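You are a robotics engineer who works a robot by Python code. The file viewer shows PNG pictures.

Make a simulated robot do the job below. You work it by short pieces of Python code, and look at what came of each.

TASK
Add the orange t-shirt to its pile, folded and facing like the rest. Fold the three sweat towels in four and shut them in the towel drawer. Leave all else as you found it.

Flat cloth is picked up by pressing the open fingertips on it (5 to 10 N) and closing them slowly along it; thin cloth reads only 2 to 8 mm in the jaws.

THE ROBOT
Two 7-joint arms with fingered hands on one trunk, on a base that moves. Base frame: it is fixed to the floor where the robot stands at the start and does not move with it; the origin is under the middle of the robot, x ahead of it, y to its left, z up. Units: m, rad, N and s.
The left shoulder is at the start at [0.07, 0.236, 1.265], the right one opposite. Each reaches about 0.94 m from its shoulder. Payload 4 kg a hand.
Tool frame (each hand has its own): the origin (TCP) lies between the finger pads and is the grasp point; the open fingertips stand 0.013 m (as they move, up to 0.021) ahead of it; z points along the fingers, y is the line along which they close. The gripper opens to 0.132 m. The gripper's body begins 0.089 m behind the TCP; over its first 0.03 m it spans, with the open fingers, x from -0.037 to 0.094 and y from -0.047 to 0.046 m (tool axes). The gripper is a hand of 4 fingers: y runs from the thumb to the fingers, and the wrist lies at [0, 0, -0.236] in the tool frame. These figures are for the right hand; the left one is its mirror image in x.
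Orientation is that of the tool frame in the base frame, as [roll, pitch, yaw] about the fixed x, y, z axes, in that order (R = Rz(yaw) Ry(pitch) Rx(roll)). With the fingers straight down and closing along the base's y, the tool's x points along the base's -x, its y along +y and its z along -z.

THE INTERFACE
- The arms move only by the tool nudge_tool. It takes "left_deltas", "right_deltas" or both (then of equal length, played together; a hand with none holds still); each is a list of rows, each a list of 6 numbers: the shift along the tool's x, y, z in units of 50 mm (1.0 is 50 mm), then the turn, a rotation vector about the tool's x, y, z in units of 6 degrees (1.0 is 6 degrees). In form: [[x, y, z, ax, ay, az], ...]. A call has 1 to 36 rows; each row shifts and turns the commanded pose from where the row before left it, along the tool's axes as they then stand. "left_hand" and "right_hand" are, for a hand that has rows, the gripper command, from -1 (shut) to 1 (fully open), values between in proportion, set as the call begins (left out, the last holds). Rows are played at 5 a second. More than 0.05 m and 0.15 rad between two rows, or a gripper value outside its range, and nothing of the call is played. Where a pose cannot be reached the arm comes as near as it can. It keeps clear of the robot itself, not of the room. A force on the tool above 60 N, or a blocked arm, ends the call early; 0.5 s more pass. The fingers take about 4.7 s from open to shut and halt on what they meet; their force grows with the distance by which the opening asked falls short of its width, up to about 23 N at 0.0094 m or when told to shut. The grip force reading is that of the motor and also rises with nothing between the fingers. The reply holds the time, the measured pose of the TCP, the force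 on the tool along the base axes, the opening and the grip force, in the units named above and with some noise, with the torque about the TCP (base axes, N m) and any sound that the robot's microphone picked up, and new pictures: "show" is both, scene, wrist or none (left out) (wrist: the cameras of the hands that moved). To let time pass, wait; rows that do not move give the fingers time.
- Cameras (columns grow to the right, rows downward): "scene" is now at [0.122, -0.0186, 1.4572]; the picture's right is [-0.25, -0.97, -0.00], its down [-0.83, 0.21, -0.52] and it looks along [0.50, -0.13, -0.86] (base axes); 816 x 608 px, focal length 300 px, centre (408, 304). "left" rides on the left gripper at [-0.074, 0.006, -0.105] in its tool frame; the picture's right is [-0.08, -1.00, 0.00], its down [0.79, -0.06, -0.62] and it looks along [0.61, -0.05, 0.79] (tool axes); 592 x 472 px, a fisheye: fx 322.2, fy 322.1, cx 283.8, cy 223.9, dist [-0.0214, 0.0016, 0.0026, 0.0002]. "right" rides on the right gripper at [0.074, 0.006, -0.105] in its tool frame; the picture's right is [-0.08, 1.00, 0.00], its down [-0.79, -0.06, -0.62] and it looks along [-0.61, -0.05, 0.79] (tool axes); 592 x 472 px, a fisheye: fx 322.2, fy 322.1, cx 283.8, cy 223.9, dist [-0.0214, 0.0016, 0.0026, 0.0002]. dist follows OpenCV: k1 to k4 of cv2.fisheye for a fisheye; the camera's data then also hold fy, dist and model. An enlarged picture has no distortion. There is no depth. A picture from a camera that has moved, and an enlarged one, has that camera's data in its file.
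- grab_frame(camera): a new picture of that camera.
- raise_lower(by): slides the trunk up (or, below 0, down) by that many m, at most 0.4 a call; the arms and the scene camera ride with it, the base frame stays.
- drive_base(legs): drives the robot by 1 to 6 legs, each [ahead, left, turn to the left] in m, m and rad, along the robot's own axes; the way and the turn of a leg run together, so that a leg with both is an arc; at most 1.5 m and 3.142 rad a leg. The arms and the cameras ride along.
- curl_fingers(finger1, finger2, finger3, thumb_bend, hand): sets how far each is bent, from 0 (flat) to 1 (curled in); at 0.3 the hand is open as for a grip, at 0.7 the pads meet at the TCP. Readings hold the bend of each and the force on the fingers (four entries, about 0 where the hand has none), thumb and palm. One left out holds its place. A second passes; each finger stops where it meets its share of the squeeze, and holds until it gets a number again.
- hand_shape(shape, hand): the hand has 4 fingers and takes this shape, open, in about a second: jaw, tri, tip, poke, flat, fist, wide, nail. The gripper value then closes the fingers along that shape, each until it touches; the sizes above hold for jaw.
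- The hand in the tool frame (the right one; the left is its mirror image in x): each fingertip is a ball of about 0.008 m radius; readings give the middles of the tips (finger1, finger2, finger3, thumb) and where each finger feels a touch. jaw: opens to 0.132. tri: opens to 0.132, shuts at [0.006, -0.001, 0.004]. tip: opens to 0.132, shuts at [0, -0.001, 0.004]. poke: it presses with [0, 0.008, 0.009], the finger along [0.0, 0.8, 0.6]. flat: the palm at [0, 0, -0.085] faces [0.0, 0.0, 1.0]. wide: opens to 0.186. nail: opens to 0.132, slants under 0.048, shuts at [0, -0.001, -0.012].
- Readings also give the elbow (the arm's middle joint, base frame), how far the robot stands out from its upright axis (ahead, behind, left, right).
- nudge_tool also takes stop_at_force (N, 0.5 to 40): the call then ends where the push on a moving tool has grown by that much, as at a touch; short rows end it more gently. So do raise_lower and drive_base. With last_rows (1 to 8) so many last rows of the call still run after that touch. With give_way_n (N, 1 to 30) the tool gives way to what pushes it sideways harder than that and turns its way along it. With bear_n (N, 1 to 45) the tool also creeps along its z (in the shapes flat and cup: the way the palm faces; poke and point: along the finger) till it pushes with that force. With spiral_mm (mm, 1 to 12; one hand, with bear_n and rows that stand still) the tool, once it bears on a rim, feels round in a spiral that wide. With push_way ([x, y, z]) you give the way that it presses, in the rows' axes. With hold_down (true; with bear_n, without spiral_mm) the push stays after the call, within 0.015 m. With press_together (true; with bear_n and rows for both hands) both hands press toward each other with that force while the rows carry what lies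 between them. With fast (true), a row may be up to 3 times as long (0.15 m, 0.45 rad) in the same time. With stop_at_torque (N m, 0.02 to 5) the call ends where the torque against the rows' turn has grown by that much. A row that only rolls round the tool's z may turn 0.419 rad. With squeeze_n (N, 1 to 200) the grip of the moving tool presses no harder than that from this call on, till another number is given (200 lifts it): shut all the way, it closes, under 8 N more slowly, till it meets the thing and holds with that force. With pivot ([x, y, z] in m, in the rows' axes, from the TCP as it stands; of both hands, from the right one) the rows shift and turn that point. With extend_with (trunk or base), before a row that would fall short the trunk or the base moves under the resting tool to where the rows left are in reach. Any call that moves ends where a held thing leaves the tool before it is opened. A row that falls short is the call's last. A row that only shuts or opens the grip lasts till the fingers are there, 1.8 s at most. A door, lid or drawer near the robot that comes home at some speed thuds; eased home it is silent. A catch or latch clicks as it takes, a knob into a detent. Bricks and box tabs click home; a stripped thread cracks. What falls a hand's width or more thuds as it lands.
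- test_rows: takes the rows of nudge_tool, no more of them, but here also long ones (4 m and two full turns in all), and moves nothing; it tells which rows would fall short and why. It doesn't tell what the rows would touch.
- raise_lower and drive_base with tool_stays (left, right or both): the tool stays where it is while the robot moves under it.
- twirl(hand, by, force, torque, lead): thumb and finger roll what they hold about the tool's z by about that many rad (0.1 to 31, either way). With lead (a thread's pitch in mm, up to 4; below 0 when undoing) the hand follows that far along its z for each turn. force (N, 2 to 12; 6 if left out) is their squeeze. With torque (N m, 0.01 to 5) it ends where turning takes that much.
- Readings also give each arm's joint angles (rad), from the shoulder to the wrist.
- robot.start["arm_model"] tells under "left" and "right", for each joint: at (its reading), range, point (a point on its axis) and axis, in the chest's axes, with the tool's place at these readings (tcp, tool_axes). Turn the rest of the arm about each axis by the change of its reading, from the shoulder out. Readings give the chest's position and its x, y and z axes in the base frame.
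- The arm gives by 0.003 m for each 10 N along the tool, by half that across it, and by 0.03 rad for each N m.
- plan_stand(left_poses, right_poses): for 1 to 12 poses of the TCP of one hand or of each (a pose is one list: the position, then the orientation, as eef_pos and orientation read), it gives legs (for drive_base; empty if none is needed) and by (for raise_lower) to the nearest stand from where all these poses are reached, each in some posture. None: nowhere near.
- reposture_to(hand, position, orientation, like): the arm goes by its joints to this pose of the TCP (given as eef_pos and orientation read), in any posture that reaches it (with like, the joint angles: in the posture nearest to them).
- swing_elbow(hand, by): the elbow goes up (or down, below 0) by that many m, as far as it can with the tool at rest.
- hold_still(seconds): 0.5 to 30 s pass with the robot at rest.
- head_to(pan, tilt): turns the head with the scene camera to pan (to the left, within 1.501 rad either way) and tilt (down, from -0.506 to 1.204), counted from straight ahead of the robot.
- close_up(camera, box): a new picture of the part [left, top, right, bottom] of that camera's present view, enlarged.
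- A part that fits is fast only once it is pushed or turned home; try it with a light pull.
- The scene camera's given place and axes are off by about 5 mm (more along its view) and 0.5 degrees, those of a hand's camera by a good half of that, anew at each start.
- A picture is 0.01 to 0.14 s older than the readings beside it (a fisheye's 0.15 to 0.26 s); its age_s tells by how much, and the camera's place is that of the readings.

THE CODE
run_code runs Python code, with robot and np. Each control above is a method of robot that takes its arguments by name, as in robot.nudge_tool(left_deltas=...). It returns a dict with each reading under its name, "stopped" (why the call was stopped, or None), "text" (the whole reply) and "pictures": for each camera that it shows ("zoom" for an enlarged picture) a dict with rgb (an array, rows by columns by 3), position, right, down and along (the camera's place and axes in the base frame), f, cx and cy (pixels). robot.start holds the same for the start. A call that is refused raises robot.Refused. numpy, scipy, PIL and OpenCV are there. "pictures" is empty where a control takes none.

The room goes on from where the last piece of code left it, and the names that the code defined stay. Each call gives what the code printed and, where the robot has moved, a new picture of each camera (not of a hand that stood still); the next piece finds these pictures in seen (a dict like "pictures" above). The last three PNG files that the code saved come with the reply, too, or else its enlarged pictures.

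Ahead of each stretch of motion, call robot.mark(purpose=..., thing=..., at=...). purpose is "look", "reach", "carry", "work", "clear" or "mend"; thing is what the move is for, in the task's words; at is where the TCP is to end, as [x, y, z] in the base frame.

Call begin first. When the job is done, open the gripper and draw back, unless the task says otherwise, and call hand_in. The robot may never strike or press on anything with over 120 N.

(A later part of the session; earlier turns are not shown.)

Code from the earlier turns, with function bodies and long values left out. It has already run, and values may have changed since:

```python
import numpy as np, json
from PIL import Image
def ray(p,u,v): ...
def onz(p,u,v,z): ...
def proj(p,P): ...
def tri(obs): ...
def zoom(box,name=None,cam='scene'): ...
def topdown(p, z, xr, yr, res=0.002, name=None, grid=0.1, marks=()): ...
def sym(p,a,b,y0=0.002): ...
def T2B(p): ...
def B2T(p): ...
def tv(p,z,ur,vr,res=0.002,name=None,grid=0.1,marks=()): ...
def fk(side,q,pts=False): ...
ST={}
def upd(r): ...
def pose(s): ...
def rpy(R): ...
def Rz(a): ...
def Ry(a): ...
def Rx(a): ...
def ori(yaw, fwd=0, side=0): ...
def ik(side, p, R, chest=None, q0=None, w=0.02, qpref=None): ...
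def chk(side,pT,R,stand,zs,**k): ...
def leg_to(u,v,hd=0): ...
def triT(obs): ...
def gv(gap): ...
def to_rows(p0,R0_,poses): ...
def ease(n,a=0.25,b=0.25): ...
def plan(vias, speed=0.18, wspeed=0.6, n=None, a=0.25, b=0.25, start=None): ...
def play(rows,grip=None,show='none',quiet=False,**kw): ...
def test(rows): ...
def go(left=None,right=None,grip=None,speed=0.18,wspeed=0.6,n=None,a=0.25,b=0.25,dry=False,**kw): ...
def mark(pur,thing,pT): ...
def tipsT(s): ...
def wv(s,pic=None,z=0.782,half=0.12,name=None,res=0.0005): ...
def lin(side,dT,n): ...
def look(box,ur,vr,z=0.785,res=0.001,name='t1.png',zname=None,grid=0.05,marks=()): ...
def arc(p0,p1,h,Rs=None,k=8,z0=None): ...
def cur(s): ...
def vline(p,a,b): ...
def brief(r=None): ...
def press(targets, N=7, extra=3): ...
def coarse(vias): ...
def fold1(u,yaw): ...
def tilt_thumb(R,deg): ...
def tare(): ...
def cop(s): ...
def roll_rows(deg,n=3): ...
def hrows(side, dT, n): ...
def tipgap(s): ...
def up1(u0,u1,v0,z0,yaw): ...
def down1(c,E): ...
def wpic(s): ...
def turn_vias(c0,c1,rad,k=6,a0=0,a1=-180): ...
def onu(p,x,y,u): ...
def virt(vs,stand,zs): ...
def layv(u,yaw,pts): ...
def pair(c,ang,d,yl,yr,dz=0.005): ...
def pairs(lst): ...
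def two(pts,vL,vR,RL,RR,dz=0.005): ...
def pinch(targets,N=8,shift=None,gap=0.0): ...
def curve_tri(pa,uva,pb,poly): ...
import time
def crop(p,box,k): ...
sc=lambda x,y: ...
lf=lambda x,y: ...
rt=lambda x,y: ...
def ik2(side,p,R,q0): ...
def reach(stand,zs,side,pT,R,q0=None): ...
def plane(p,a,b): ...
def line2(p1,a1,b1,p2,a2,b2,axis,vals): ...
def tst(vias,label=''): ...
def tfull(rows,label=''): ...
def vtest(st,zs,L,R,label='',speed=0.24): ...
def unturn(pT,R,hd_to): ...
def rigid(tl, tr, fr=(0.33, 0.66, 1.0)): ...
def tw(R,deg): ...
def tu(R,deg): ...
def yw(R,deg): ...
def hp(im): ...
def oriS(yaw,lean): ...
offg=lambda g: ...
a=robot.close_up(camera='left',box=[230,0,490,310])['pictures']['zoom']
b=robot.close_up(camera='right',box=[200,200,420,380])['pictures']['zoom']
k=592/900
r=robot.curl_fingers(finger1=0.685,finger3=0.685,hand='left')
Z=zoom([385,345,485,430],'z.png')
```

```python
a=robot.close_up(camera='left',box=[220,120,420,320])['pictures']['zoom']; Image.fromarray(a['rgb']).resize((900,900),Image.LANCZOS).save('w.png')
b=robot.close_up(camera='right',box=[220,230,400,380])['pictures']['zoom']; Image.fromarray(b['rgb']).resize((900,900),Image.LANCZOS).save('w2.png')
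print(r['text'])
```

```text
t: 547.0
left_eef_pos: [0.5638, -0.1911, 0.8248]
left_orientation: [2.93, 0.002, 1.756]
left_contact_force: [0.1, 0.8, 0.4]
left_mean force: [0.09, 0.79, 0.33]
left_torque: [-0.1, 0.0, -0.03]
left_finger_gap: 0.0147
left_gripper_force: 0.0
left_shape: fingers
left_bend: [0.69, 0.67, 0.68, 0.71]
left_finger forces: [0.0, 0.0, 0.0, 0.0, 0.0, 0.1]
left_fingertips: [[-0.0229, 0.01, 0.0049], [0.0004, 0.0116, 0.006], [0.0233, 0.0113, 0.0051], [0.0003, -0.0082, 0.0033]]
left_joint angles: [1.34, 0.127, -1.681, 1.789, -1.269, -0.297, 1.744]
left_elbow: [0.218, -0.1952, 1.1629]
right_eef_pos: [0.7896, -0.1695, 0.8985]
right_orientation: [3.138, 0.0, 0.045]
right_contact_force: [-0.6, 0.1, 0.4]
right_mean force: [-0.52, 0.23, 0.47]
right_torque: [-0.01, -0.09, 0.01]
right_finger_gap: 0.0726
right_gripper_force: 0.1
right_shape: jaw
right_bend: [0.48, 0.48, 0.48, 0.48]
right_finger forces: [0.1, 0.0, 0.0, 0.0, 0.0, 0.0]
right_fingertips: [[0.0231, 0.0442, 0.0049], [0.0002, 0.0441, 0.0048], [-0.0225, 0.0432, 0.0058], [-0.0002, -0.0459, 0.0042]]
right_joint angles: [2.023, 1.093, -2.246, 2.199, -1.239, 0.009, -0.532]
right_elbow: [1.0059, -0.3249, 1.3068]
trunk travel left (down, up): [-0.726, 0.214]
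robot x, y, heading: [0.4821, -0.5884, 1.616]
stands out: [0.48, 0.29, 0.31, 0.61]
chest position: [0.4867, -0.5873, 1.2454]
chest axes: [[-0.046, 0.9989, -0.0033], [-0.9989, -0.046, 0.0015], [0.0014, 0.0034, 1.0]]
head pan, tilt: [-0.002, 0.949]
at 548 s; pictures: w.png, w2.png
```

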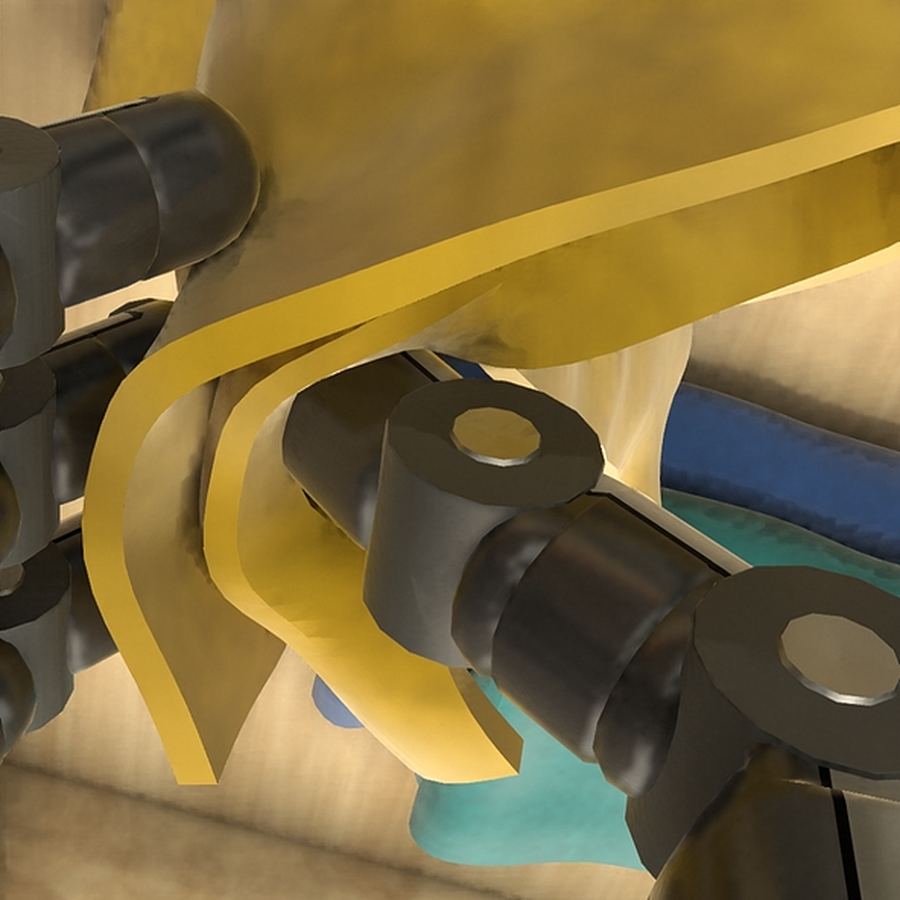

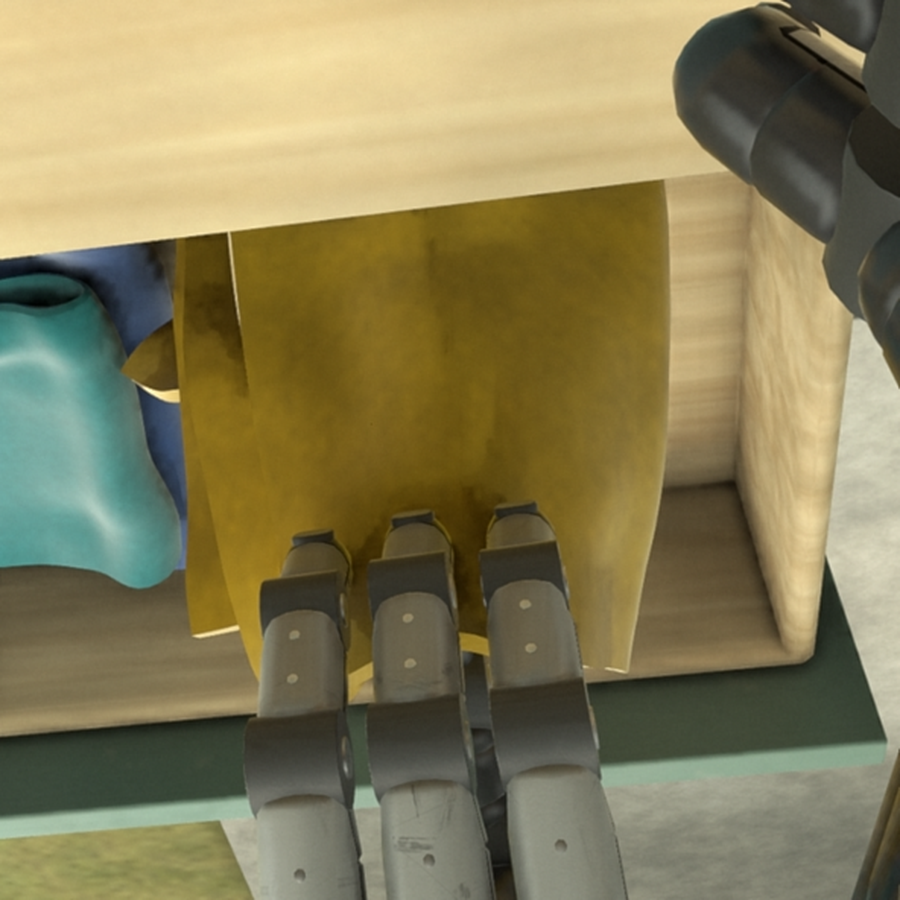

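```python
r=robot.curl_fingers(finger2=0.76,thumb_bend=0.76,hand='left'); brief(r); print(ST['left_bend'],ST['left_fingertips'],tipgap('left'))
V={'left':[([0.53,-0.264,0.90],oriS(2,8)),([0.47,-0.27,1.01],oriS(0,6)),([0.385,-0.272,1.075],oriS(0,6))]}
rows,out=plan(V,speed=0.10,b=0.4)
ok=tfull(rows)
```

```text
l T [ 0.535 -0.262  0.825] yaw 3 z [ 0.21  0.01 -0.98] F [0.2 0.8 0.3] gap 0.0156 gf 0.1 ff [0.0, 0.0, 0.1, 0.0] elb [ 0.19 -0.22  1.16] q [ 1.34  0.13 -1.68  1.79 -1.27 -0.3   1.74]
r T [ 0.761 -0.269  0.898] yaw -95 z [-0. -0. -1.] F [-0.7  0.3  0.5] gap 0.0726 gf 0.0 ff [0.1, 0.0, 0.0, 0.0] elb [ 0.96 -0.45  1.31] q [ 2.02  1.09 -2.25  2.2  -1.24  0.01 -0.53]
base T [ 0.403 -0.645] hd 85.2 chest z 1.2454 t 548.6
[0.68, 0.67, 0.68, 0.7] [[-0.0224, 0.0111, 0.0053], [-0.001, 0.0125, 0.0059], [0.0233, 0.0113, 0.0051], [-0.0005, -0.008, 0.0027]] 0.0205
 22 | every row is in reach
at 549 s; pictures: scene
```

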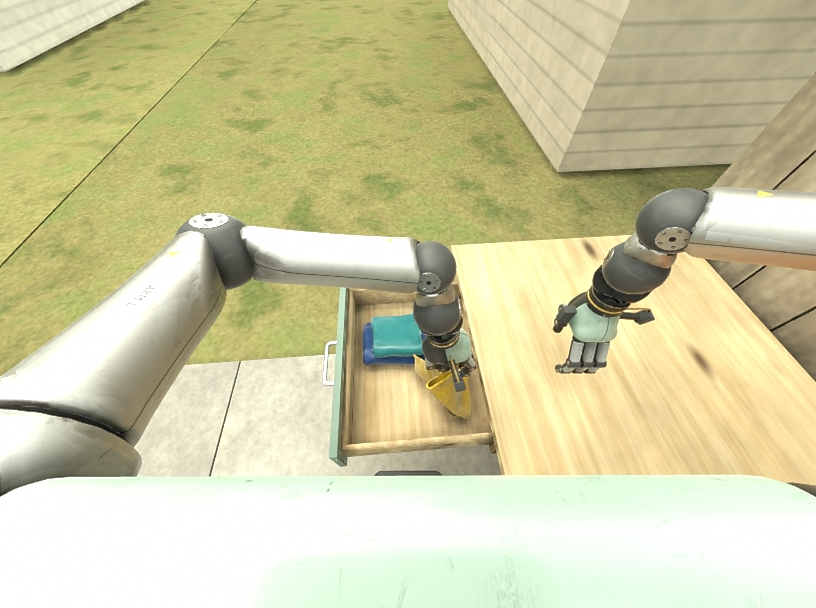

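```python
mark('mend','yellow sweat towel',[0.385,-0.272,1.075])
r=play(rows); print(tipgap('left'))
time.sleep(1.0)
Z=zoom([310,260,490,440],'z.png')
b=robot.close_up(camera='right',box=[170,230,450,420])['pictures']['zoom']; Image.fromarray(b['rgb']).resize((900,900),Image.LANCZOS).save('w2.png')
```

```text
l T [ 0.385 -0.273  1.076] yaw -0 z [ 0.11  0.   -0.99] F [0.3 1.  0.1] gap 0.0158 gf 0.1 ff [0.1, 0.0, 0.0, 0.1] elb [ 0.06 -0.28  1.42] q [ 2.16  0.49 -1.7   2.27 -1.23  0.45  1.93]
r T [ 0.761 -0.269  0.898] yaw -95 z [ 0. -0. -1.] F [-0.5  0.4  0.8] gap 0.0726 gf 0.0 ff [0.0, 0.0, 0.0, 0.0] elb [ 0.96 -0.45  1.31] q [ 2.02  1.09 -2.25  2.2  -1.24  0.01 -0.54]
base T [ 0.403 -0.645] hd 85.2 chest z 1.2458 t 553.5
0.0201
at 555 s; pictures: scene, left, z.png, w2.png
```

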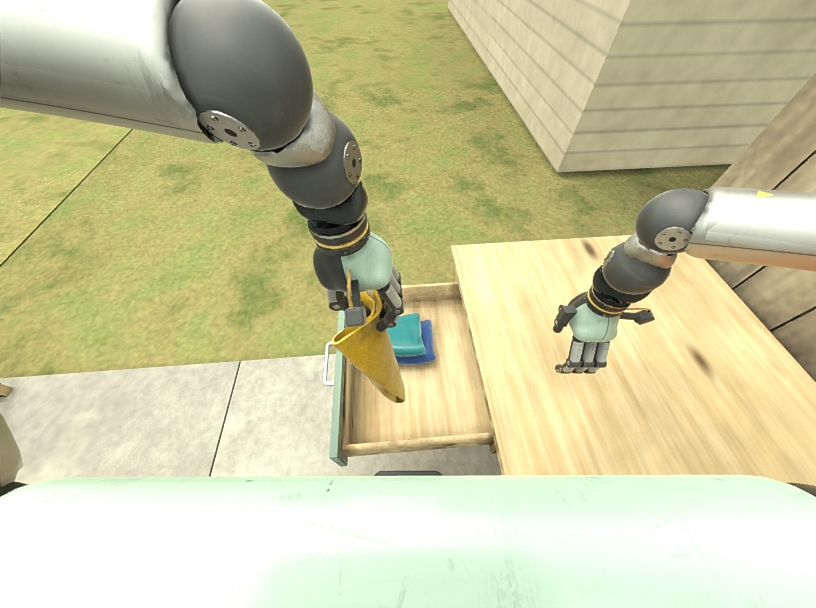

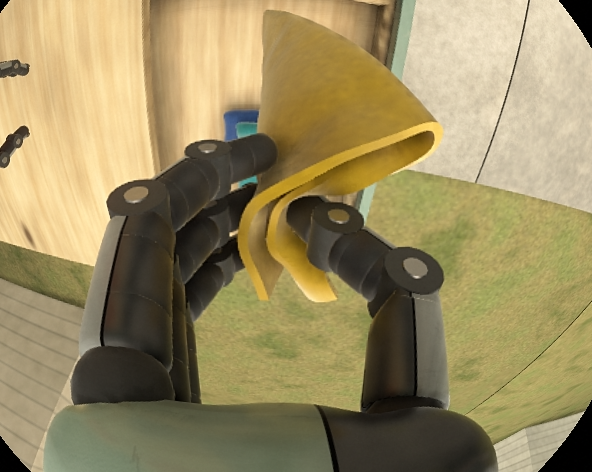

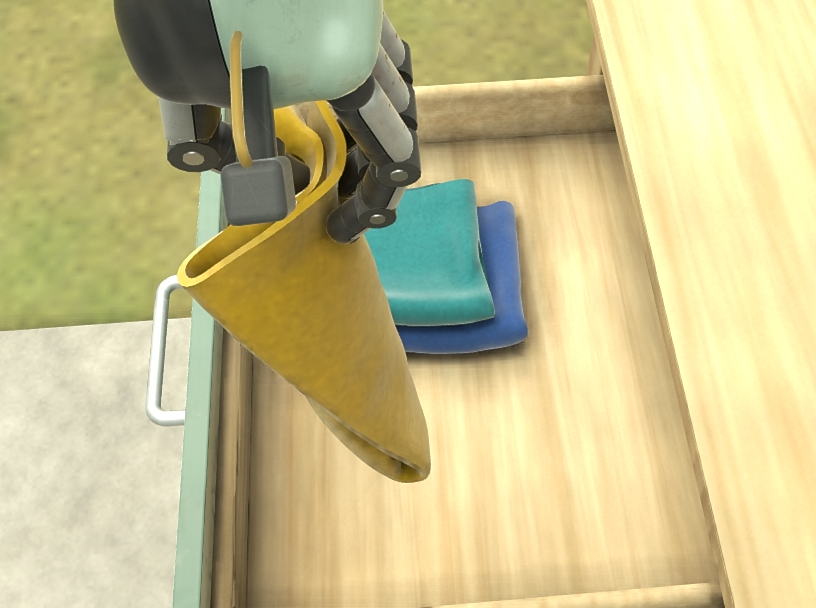

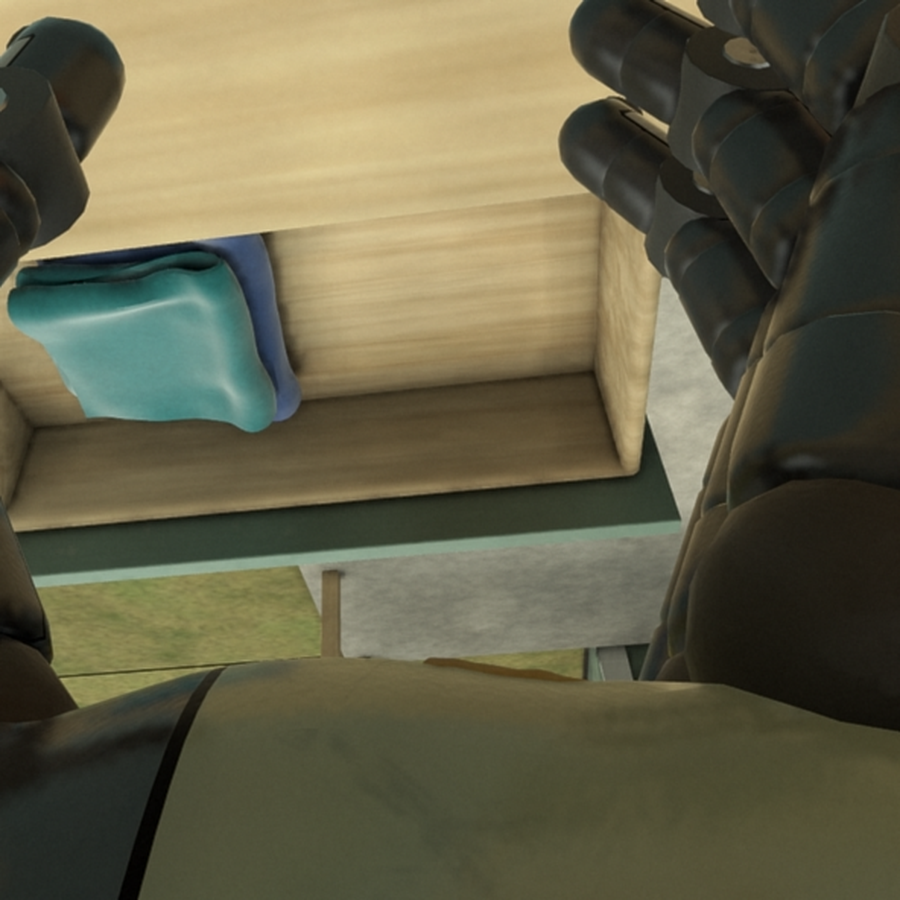

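```python
mark('look','yellow sweat towel',[0.40,-0.25,1.05])
rows,out=plan({'left':[([0.40,-0.25,1.05],ori(62,4,-6))]},speed=0.10,wspeed=0.55)
if tfull(rows):
    r=play(rows); print(tipgap('left'))
    time.sleep(0.5)
    Z=zoom([330,270,470,420],'z.png')
```

```text
13 | every row is in reach
l T [ 0.4   -0.25   1.049] yaw 62 z [ 0.07 -0.1  -0.99] F [0.1 0.9 0.3] gap 0.0156 gf 0.0 ff [0.0, 0.0, 0.1, 0.0] elb [ 0.09 -0.26  1.4 ] q [ 2.09  0.41 -1.78  2.09 -1.24  0.49  2.89]
r T [ 0.761 -0.269  0.898] yaw -95 z [ 0. -0. -1.] F [-0.6  0.3  0.5] gap 0.0726 gf 0.0 ff [0.0, 0.0, 0.0, 0.0] elb [ 0.96 -0.45  1.31] q [ 2.02  1.09 -2.25  2.2  -1.24  0.01 -0.53]
base T [ 0.403 -0.645] hd 85.2 chest z 1.2459 t 558.0
0.0211
at 559 s; pictures: scene, left, z.png
```

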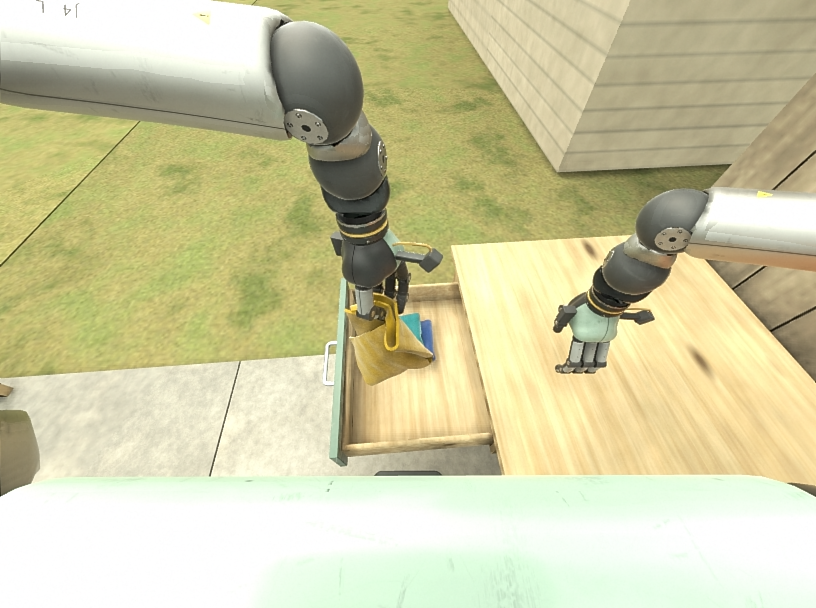

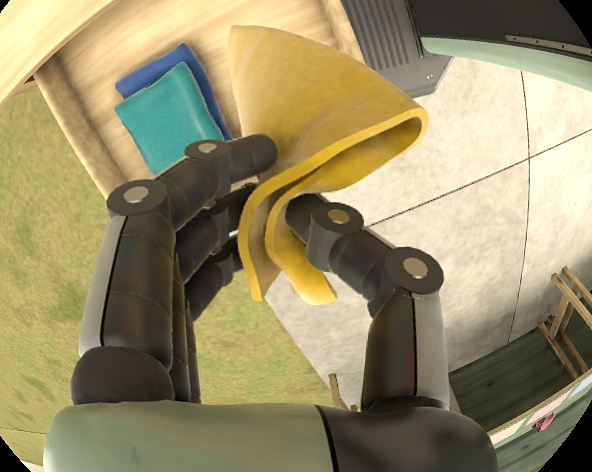

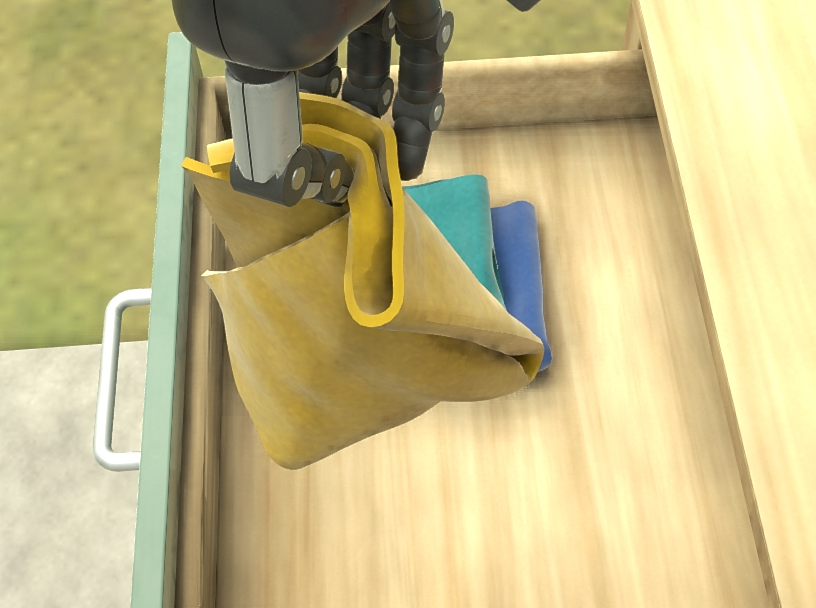

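```python
pl=wpic('left')
cc=triT([(Z,542,350),(pl,232,28)]); print('closed corner',cc)
z0=cc[0][2]
for dz in(-0.015,0,0.015): print('far fold corner',B2T(onz(Z,290,466,z0+dz)).round(3),'mid',B2T(onz(Z,440,402,z0+dz)).round(3))
print('upper near corner',triT([(Z,375,320),(pl,425,117)]))
Z2=zoom([345,295,440,390],'z.png')
```

```text
closed corner (array([ 0.4895, -0.2524,  0.8731]), array([0.0023, 0.0023]))
far fold corner [ 0.361 -0.297  0.858] mid [ 0.438 -0.27   0.858]
far fold corner [ 0.362 -0.303  0.873] mid [ 0.437 -0.276  0.873]
far fold corner [ 0.364 -0.309  0.888] mid [ 0.437 -0.283  0.888]
upper near corner (array([ 0.4113, -0.3168,  1.0454]), array([0.0011, 0.0011]))
at 559 s; pictures: z.png
```

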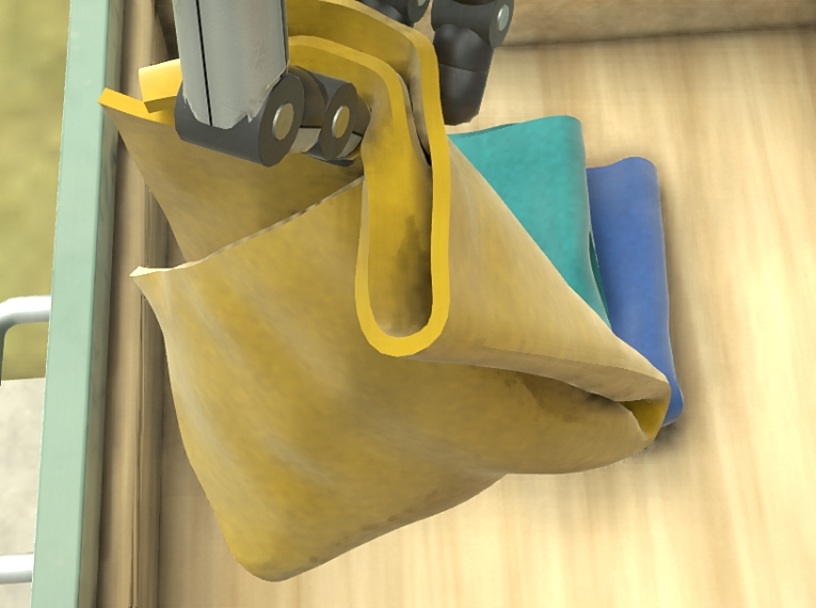

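```python
mark('mend','yellow sweat towel',[0.58,-0.25,0.845])
V={'left':[([0.47,-0.25,1.0],ori(15,6,-2)),([0.555,-0.25,0.92],ori(-28,8,0)),([0.58,-0.25,0.845],ori(-38,8,0))]}
rows,out=plan(V,speed=0.11,wspeed=0.6,b=0.35)
if tfull(rows):
    r=play(rows); print(tipgap('left'))
    Z=zoom([390,320,520,440],'z.png')
    b=robot.close_up(camera='right',box=[190,200,420,380])['pictures']['zoom']; Image.fromarray(b['rgb']).save('w2.png')
```

```text
23 | every row is in reach
l T [ 0.579 -0.249  0.844] yaw -38 z [ 0.13  0.   -0.99] F [0.3 1.  0.4] gap 0.0154 gf 0.0 ff [0.0, 0.0, 0.1, 0.1] elb [ 0.3  -0.24  1.31] q [ 1.83 -0.2  -2.14  1.67 -0.81  0.14  1.31]
r T [ 0.761 -0.269  0.898] yaw -95 z [ 0. -0. -1.] F [-0.7  0.4  0.5] gap 0.0726 gf 0.1 ff [0.0, 0.1, 0.0, 0.1] elb [ 0.96 -0.45  1.31] q [ 2.02  1.09 -2.24  2.2  -1.24  0.01 -0.53]
base T [ 0.403 -0.645] hd 85.2 chest z 1.2457 t 564.2
0.0208
at 565 s; pictures: scene, left, z.png, w2.png
```

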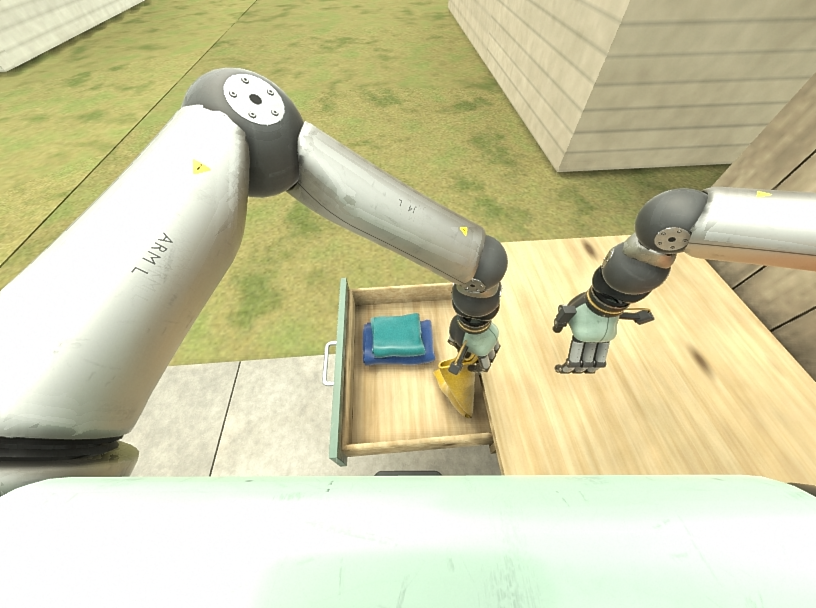

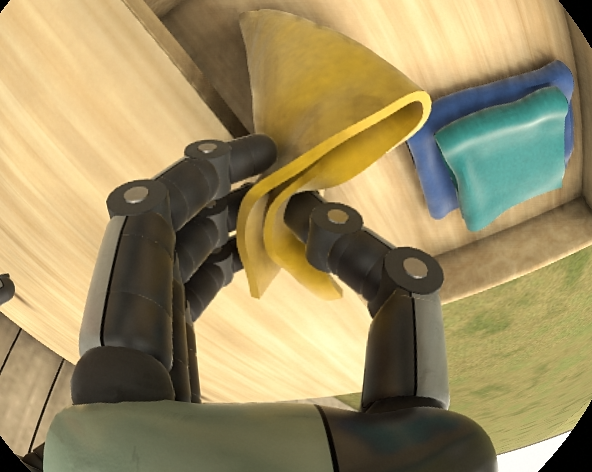

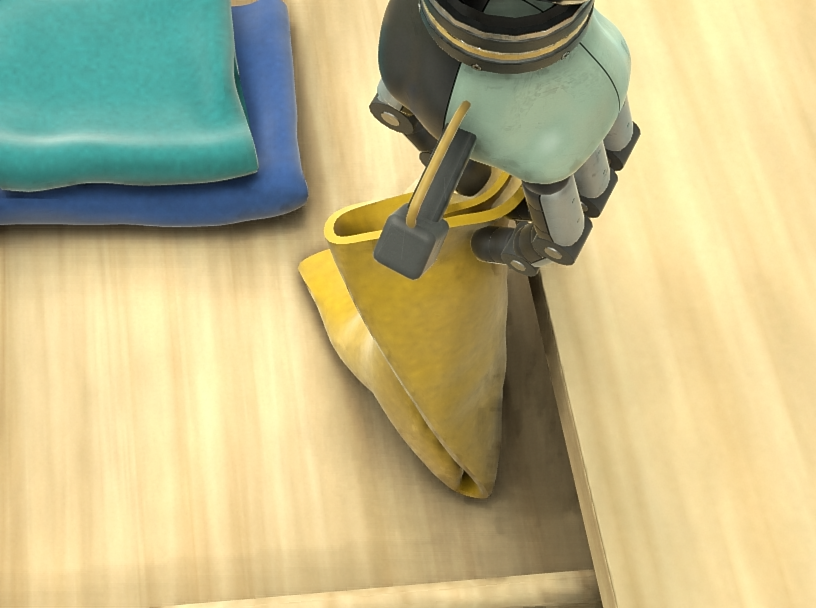

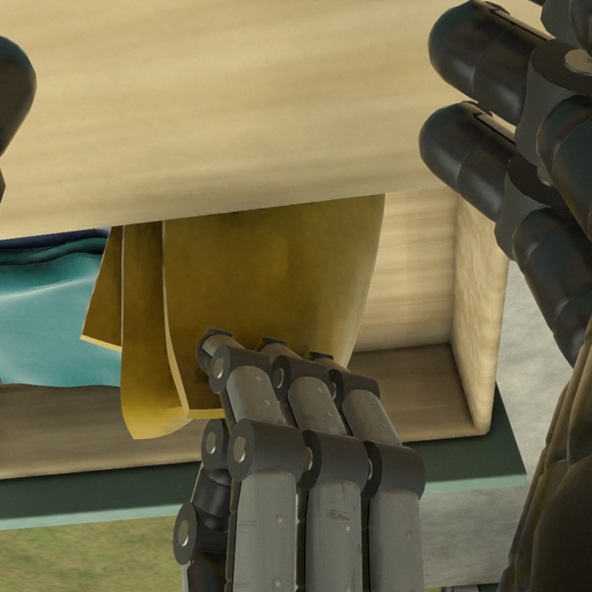

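```python
pl=wpic('left')
print('closed corner',triT([(Z,487,495),(pl,243,14)]))
for z in(0.645,0.66,0.675): 
    q=B2T(onz(Z,300,262,z)); print(q.round(3),np.linalg.norm(q-cur('left')).round(3))
```

```text
closed corner (array([ 0.5919, -0.329 ,  0.6609]), array([0.0001, 0.0001]))
[ 0.518 -0.193  0.645] 0.216
[ 0.516 -0.199  0.66 ] 0.201
[ 0.514 -0.205  0.675] 0.187
at 565 s; pictures: none, as the robot has not moved
```

```python
print(cur('left'),tipgap('left'))
mark('mend','yellow sweat towel',[0.392,-0.266,0.688])
V={'left':[([0.588,-0.263,0.846],ori(-62,8,0)),([0.575,-0.265,0.822],ori(-62,8,0)),([0.54,-0.266,0.808],ori(-55,9,0)),([0.49,-0.266,0.775],ori(-35,11,0)),([0.44,-0.266,0.73],ori(-12,13,0)),([0.405,-0.266,0.697],oriS(0,15)),([0.392,-0.266,0.688],oriS(2,15))]}
rows,out=plan(V,speed=0.085,wspeed=0.5,b=0.3)
if tfull(rows):
    r=play(rows); print(tipgap('left'))
    Z=zoom([350,340,490,445],'z.png')
```

```text
[ 0.57890928 -0.24916078  0.8442    ] 0.0208
 26 | every row is in reach
l T [ 0.392 -0.266  0.688] yaw 2 z [ 0.26  0.01 -0.97] F [0.7 0.8 0.5] gap 0.0154 gf 0.1 ff [0.0, 0.0, 0.0, 0.0] elb [ 0.07 -0.24  1.15] q [ 1.33  0.45 -2.17  1.86 -0.66 -0.36  1.36]
r T [ 0.761 -0.269  0.898] yaw -95 z [ 0.   -0.01 -1.  ] F [-0.6  0.3  0.4] gap 0.0726 gf 0.1 ff [0.0, 0.0, 0.0, 0.1] elb [ 0.96 -0.45  1.31] q [ 2.02  1.09 -2.25  2.2  -1.24  0.01 -0.54]
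base T [ 0.403 -0.645] hd 85.2 chest z 1.2466 t 570.1
0.0208
at 570 s; pictures: scene, left, z.png
```

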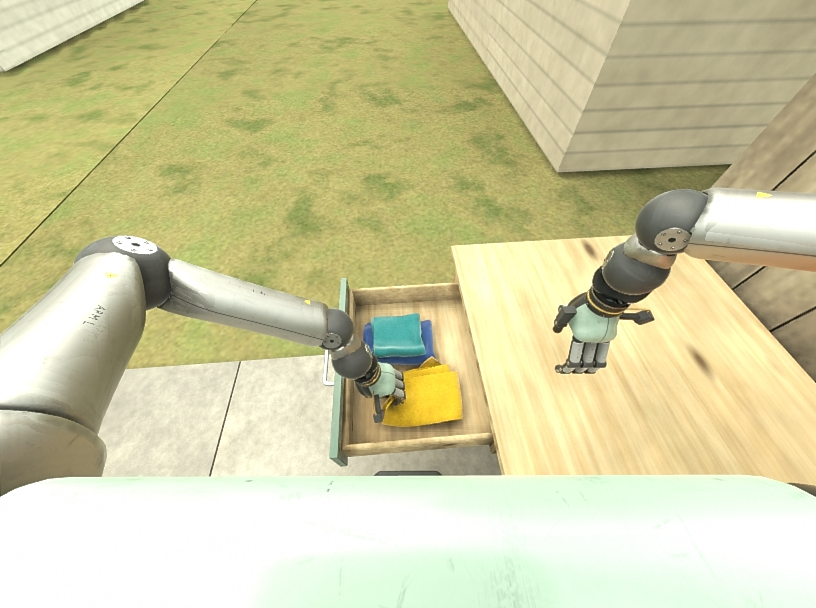

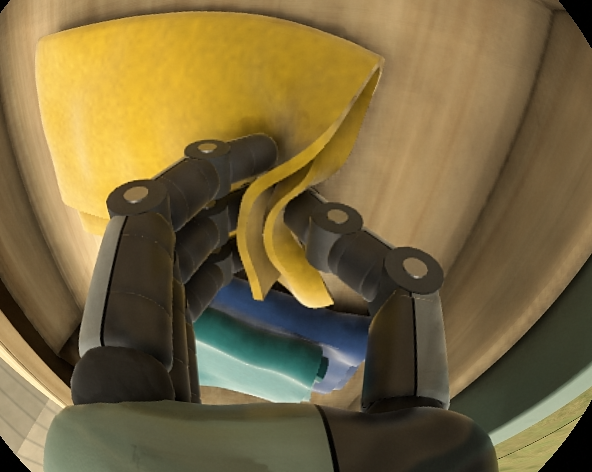

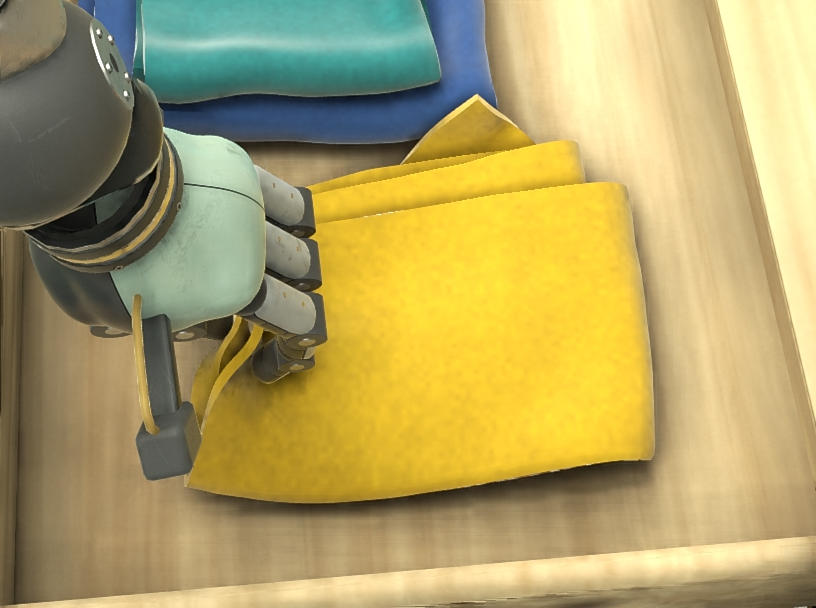

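```python
mark('mend','yellow sweat towel',[0.389,-0.266,0.695])
r=robot.curl_fingers(thumb_bend=0.6,finger2=0.675,hand='left'); brief(r); print(ST['left_bend'],ST['left_fingertips'])
a=robot.close_up(camera='left',box=[210,90,430,320])['pictures']['zoom']; Image.fromarray(a['rgb']).resize((900,900),Image.LANCZOS).save('w.png')
Z=zoom([360,360,440,435],'z.png')
```

```text
l T [ 0.392 -0.266  0.688] yaw 2 z [ 0.26  0.01 -0.97] F [0.5 0.9 0.7] gap 0.0286 gf 0.0 ff [0.0, 0.1, 0.0, 0.0] elb [ 0.08 -0.24  1.15] q [ 1.33  0.45 -2.17  1.86 -0.66 -0.36  1.36]
r T [ 0.761 -0.269  0.898] yaw -95 z [ 0. -0. -1.] F [-0.7  0.3  0.4] gap 0.0726 gf 0.1 ff [0.1, 0.0, 0.0, 0.0] elb [ 0.96 -0.45  1.31] q [ 2.02  1.09 -2.25  2.2  -1.24  0.01 -0.54]
base T [ 0.403 -0.645] hd 85.2 chest z 1.2466 t 571.2
[0.68, 0.67, 0.68, 0.6] [[-0.0224, 0.0111, 0.0053], [-0.0002, 0.0126, 0.0045], [0.0229, 0.0106, 0.0049], [-0.0004, -0.0259, 0.0045]]
at 571 s; pictures: scene, left, w.png, z.png
```

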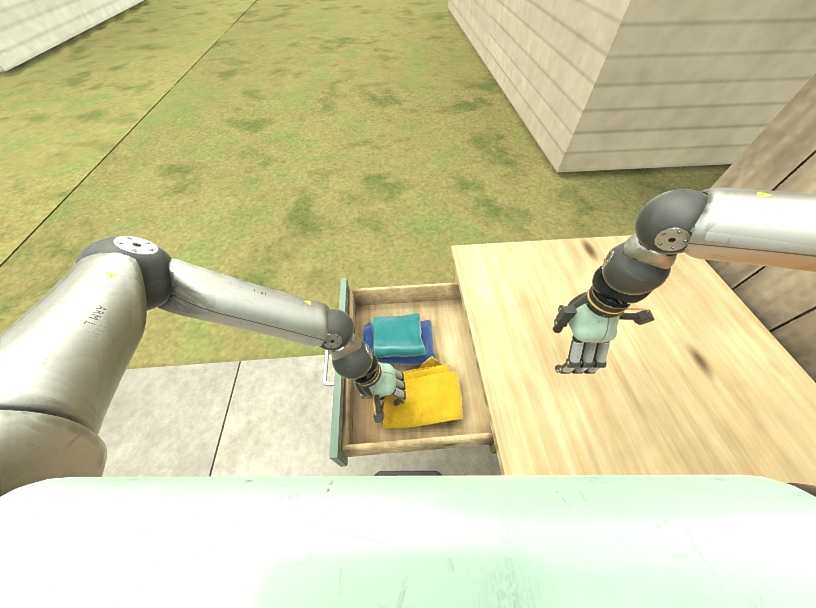

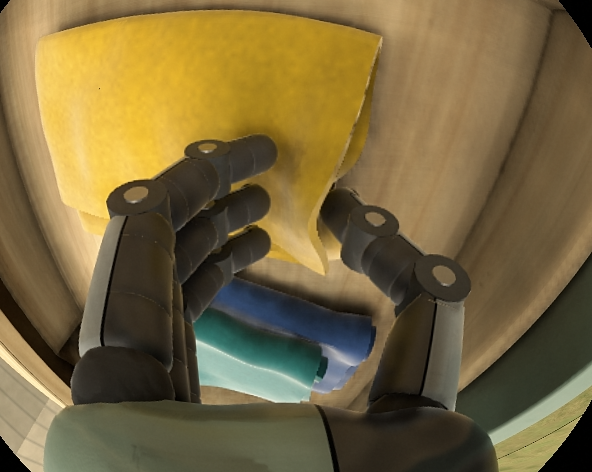

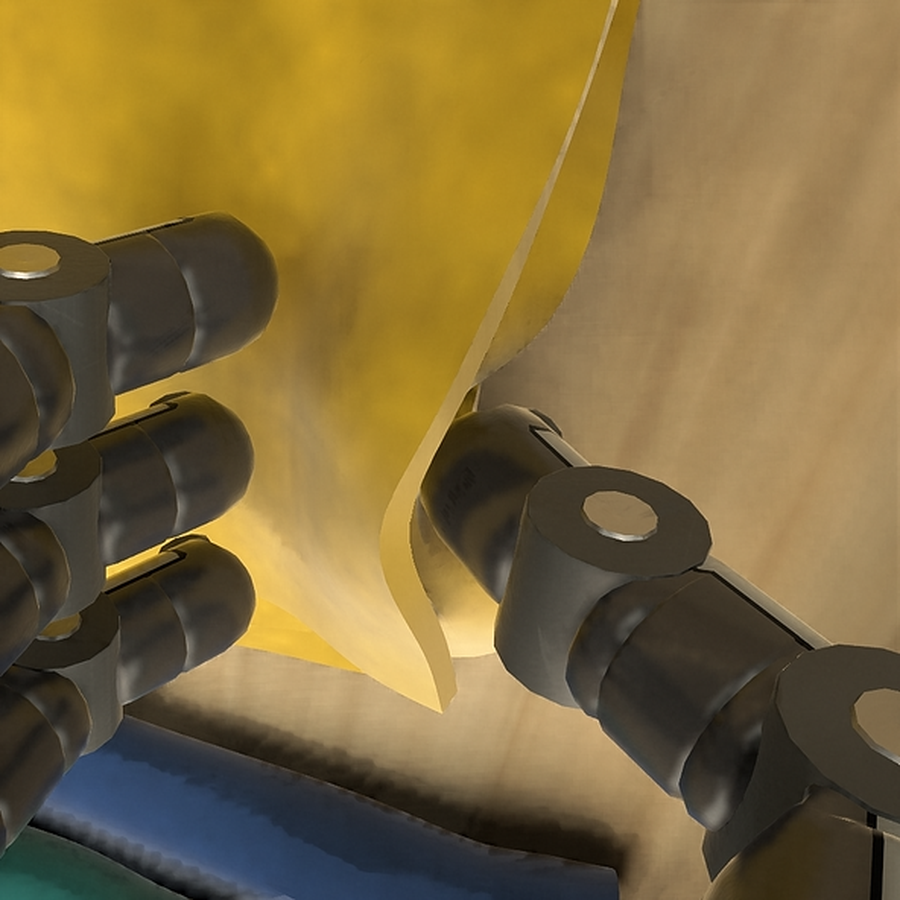

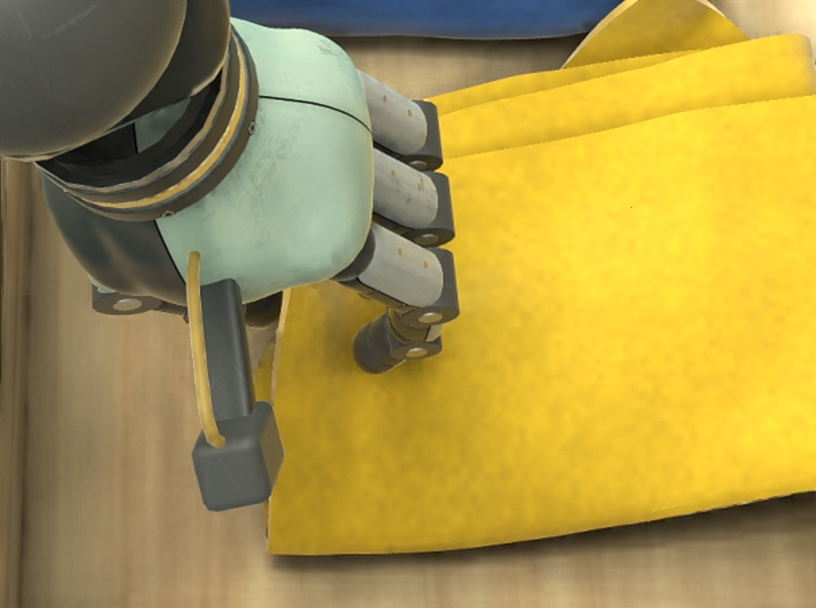

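```python
r=play({'left':lin('left',[0.003,0,-0.007],2)},quiet=True)
r=robot.curl_fingers(thumb_bend=0.76,finger2=0.72,finger1=0.675,finger3=0.675,hand='left'); brief(r); print(ST['left_bend'],ST['left_fingertips'],tipgap('left'))
a=robot.close_up(camera='left',box=[210,90,430,320])['pictures']['zoom']; Image.fromarray(a['rgb']).resize((900,900),Image.LANCZOS).save('w.png')
```

```text
l T [ 0.395 -0.265  0.681] yaw 2 z [ 0.26  0.01 -0.97] F [0.2 0.9 0.8] gap 0.0167 gf 0.1 ff [0.0, 0.1, 0.0, 0.0] elb [ 0.08 -0.24  1.15] q [ 1.31  0.44 -2.17  1.84 -0.65 -0.36  1.35]
r T [ 0.761 -0.269  0.898] yaw -95 z [ 0. -0. -1.] F [-0.7  0.3  0.4] gap 0.0726 gf 0.1 ff [0.0, 0.0, 0.0, 0.1] elb [ 0.96 -0.45  1.31] q [ 2.02  1.09 -2.25  2.2  -1.24  0.01 -0.54]
base T [ 0.403 -0.645] hd 85.2 chest z 1.2466 t 572.9
[0.67, 0.67, 0.67, 0.69] [[-0.0231, 0.0135, 0.005], [0.0004, 0.0121, 0.0053], [0.0237, 0.0132, 0.005], [0.0003, -0.0079, 0.0025]] 0.02
at 573 s; pictures: scene, left, w.png
```

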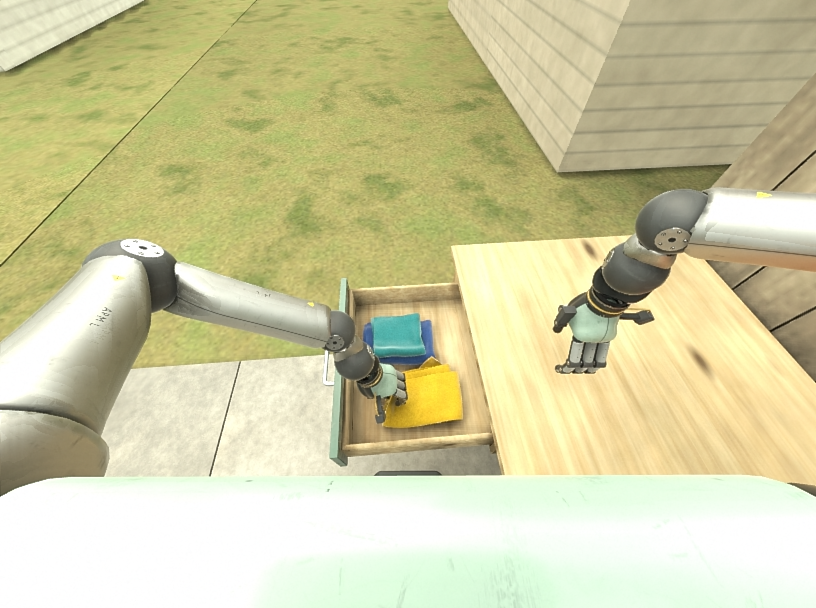

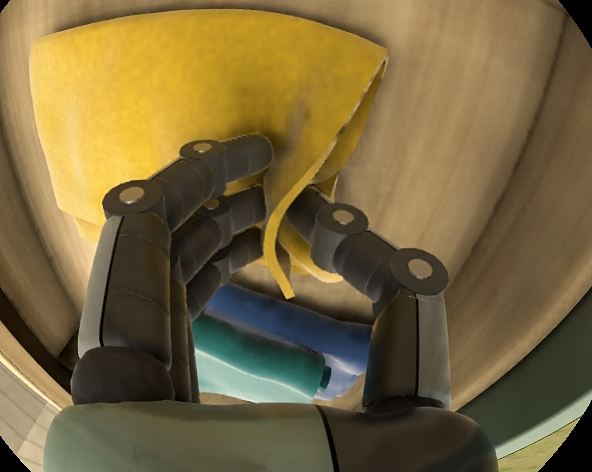

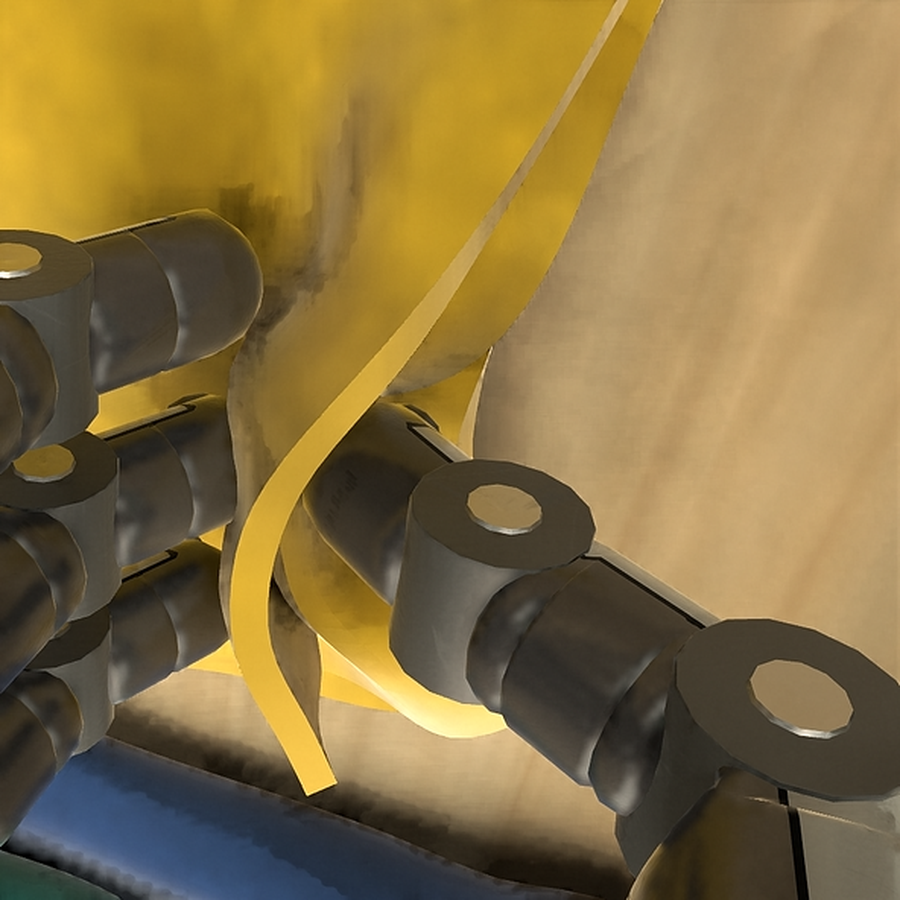

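```python
mark('mend','yellow sweat towel',[0.50,-0.266,0.815])
rows,out=plan({'left':[([0.42,-0.266,0.73],oriS(1,13)),([0.50,-0.266,0.815],oriS(0,8))]},speed=0.10)
if tfull(rows):
    r=play(rows); print(tipgap('left'))
    Z=zoom([350,330,490,440],'z.png')
```

```text
12 | every row is in reach
l T [ 0.5   -0.266  0.815] yaw 0 z [ 0.14  0.   -0.99] F [0.2 0.8 0.4] gap 0.0165 gf 0.1 ff [0.1, 0.0, 0.0, 0.1] elb [ 0.2  -0.21  1.23] q [ 1.56  0.11 -1.94  1.87 -1.07 -0.16  1.8 ]
r T [ 0.761 -0.269  0.898] yaw -95 z [ 0. -0. -1.] F [-0.6  0.2  0.3] gap 0.0726 gf 0.0 ff [0.0, 0.0, 0.0, 0.1] elb [ 0.96 -0.45  1.31] q [ 2.03  1.09 -2.24  2.2  -1.24  0.01 -0.53]
base T [ 0.403 -0.645] hd 85.2 chest z 1.2432 t 575.8
0.021
at 577 s; pictures: scene, left, z.png
```

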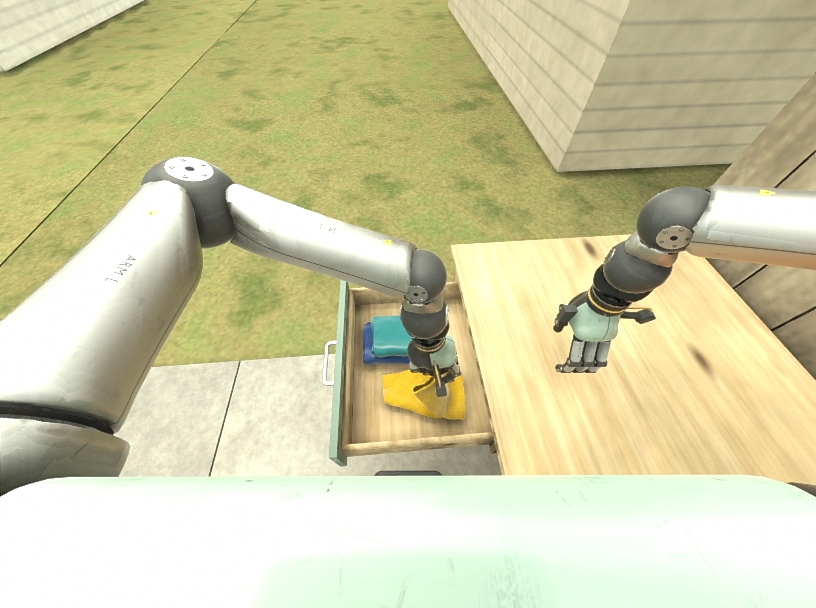

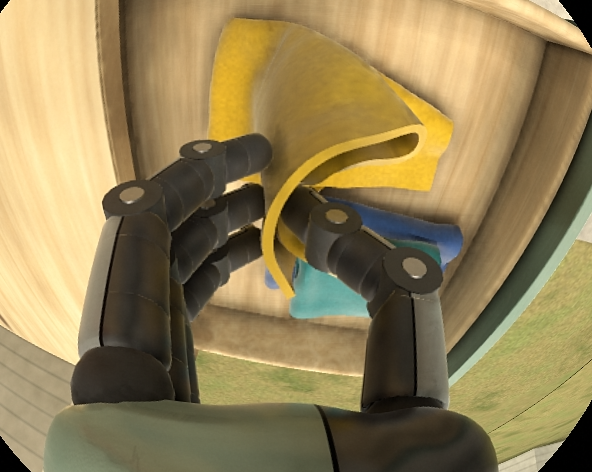

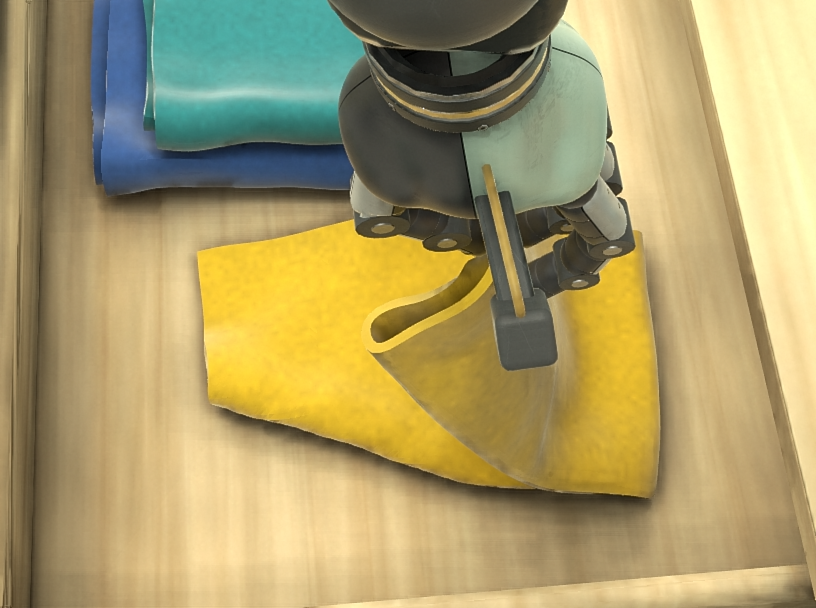

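```python
mark('mend','yellow sweat towel',[0.39,-0.272,1.09])
V={'left':[([0.505,-0.268,0.90],oriS(0,6)),([0.46,-0.27,1.01],oriS(0,4)),([0.39,-0.272,1.09],oriS(0,4))]}
rows,out=plan(V,speed=0.10,b=0.4)
if tfull(rows):
    r=play(rows); print(tipgap('left'))
    time.sleep(1.5)
    Z=zoom([310,260,490,440],'z.png')
    b=robot.close_up(camera='right',box=[170,250,450,420])['pictures']['zoom']; Image.fromarray(b['rgb']).resize((900,900),Image.LANCZOS).save('w2.png')
```

```text
22 | every row is in reach
l T [ 0.39  -0.272  1.091] yaw 0 z [ 0.07  0.   -1.  ] F [0.3 1.  0. ] gap 0.0163 gf 0.0 ff [0.1, 0.0, 0.1, 0.0] elb [ 0.08 -0.29  1.44] q [ 2.22  0.45 -1.71  2.23 -1.24  0.52  1.93]
r T [ 0.761 -0.269  0.898] yaw -95 z [-0. -0. -1.] F [-0.7  0.4  0.4] gap 0.0726 gf 0.2 ff [0.0, 0.0, 0.0, 0.1] elb [ 0.96 -0.45  1.31] q [ 2.02  1.09 -2.25  2.2  -1.24  0.01 -0.54]
base T [ 0.403 -0.645] hd 85.2 chest z 1.2454 t 581.6
0.021
at 584 s; pictures: scene, left, z.png, w2.png
```

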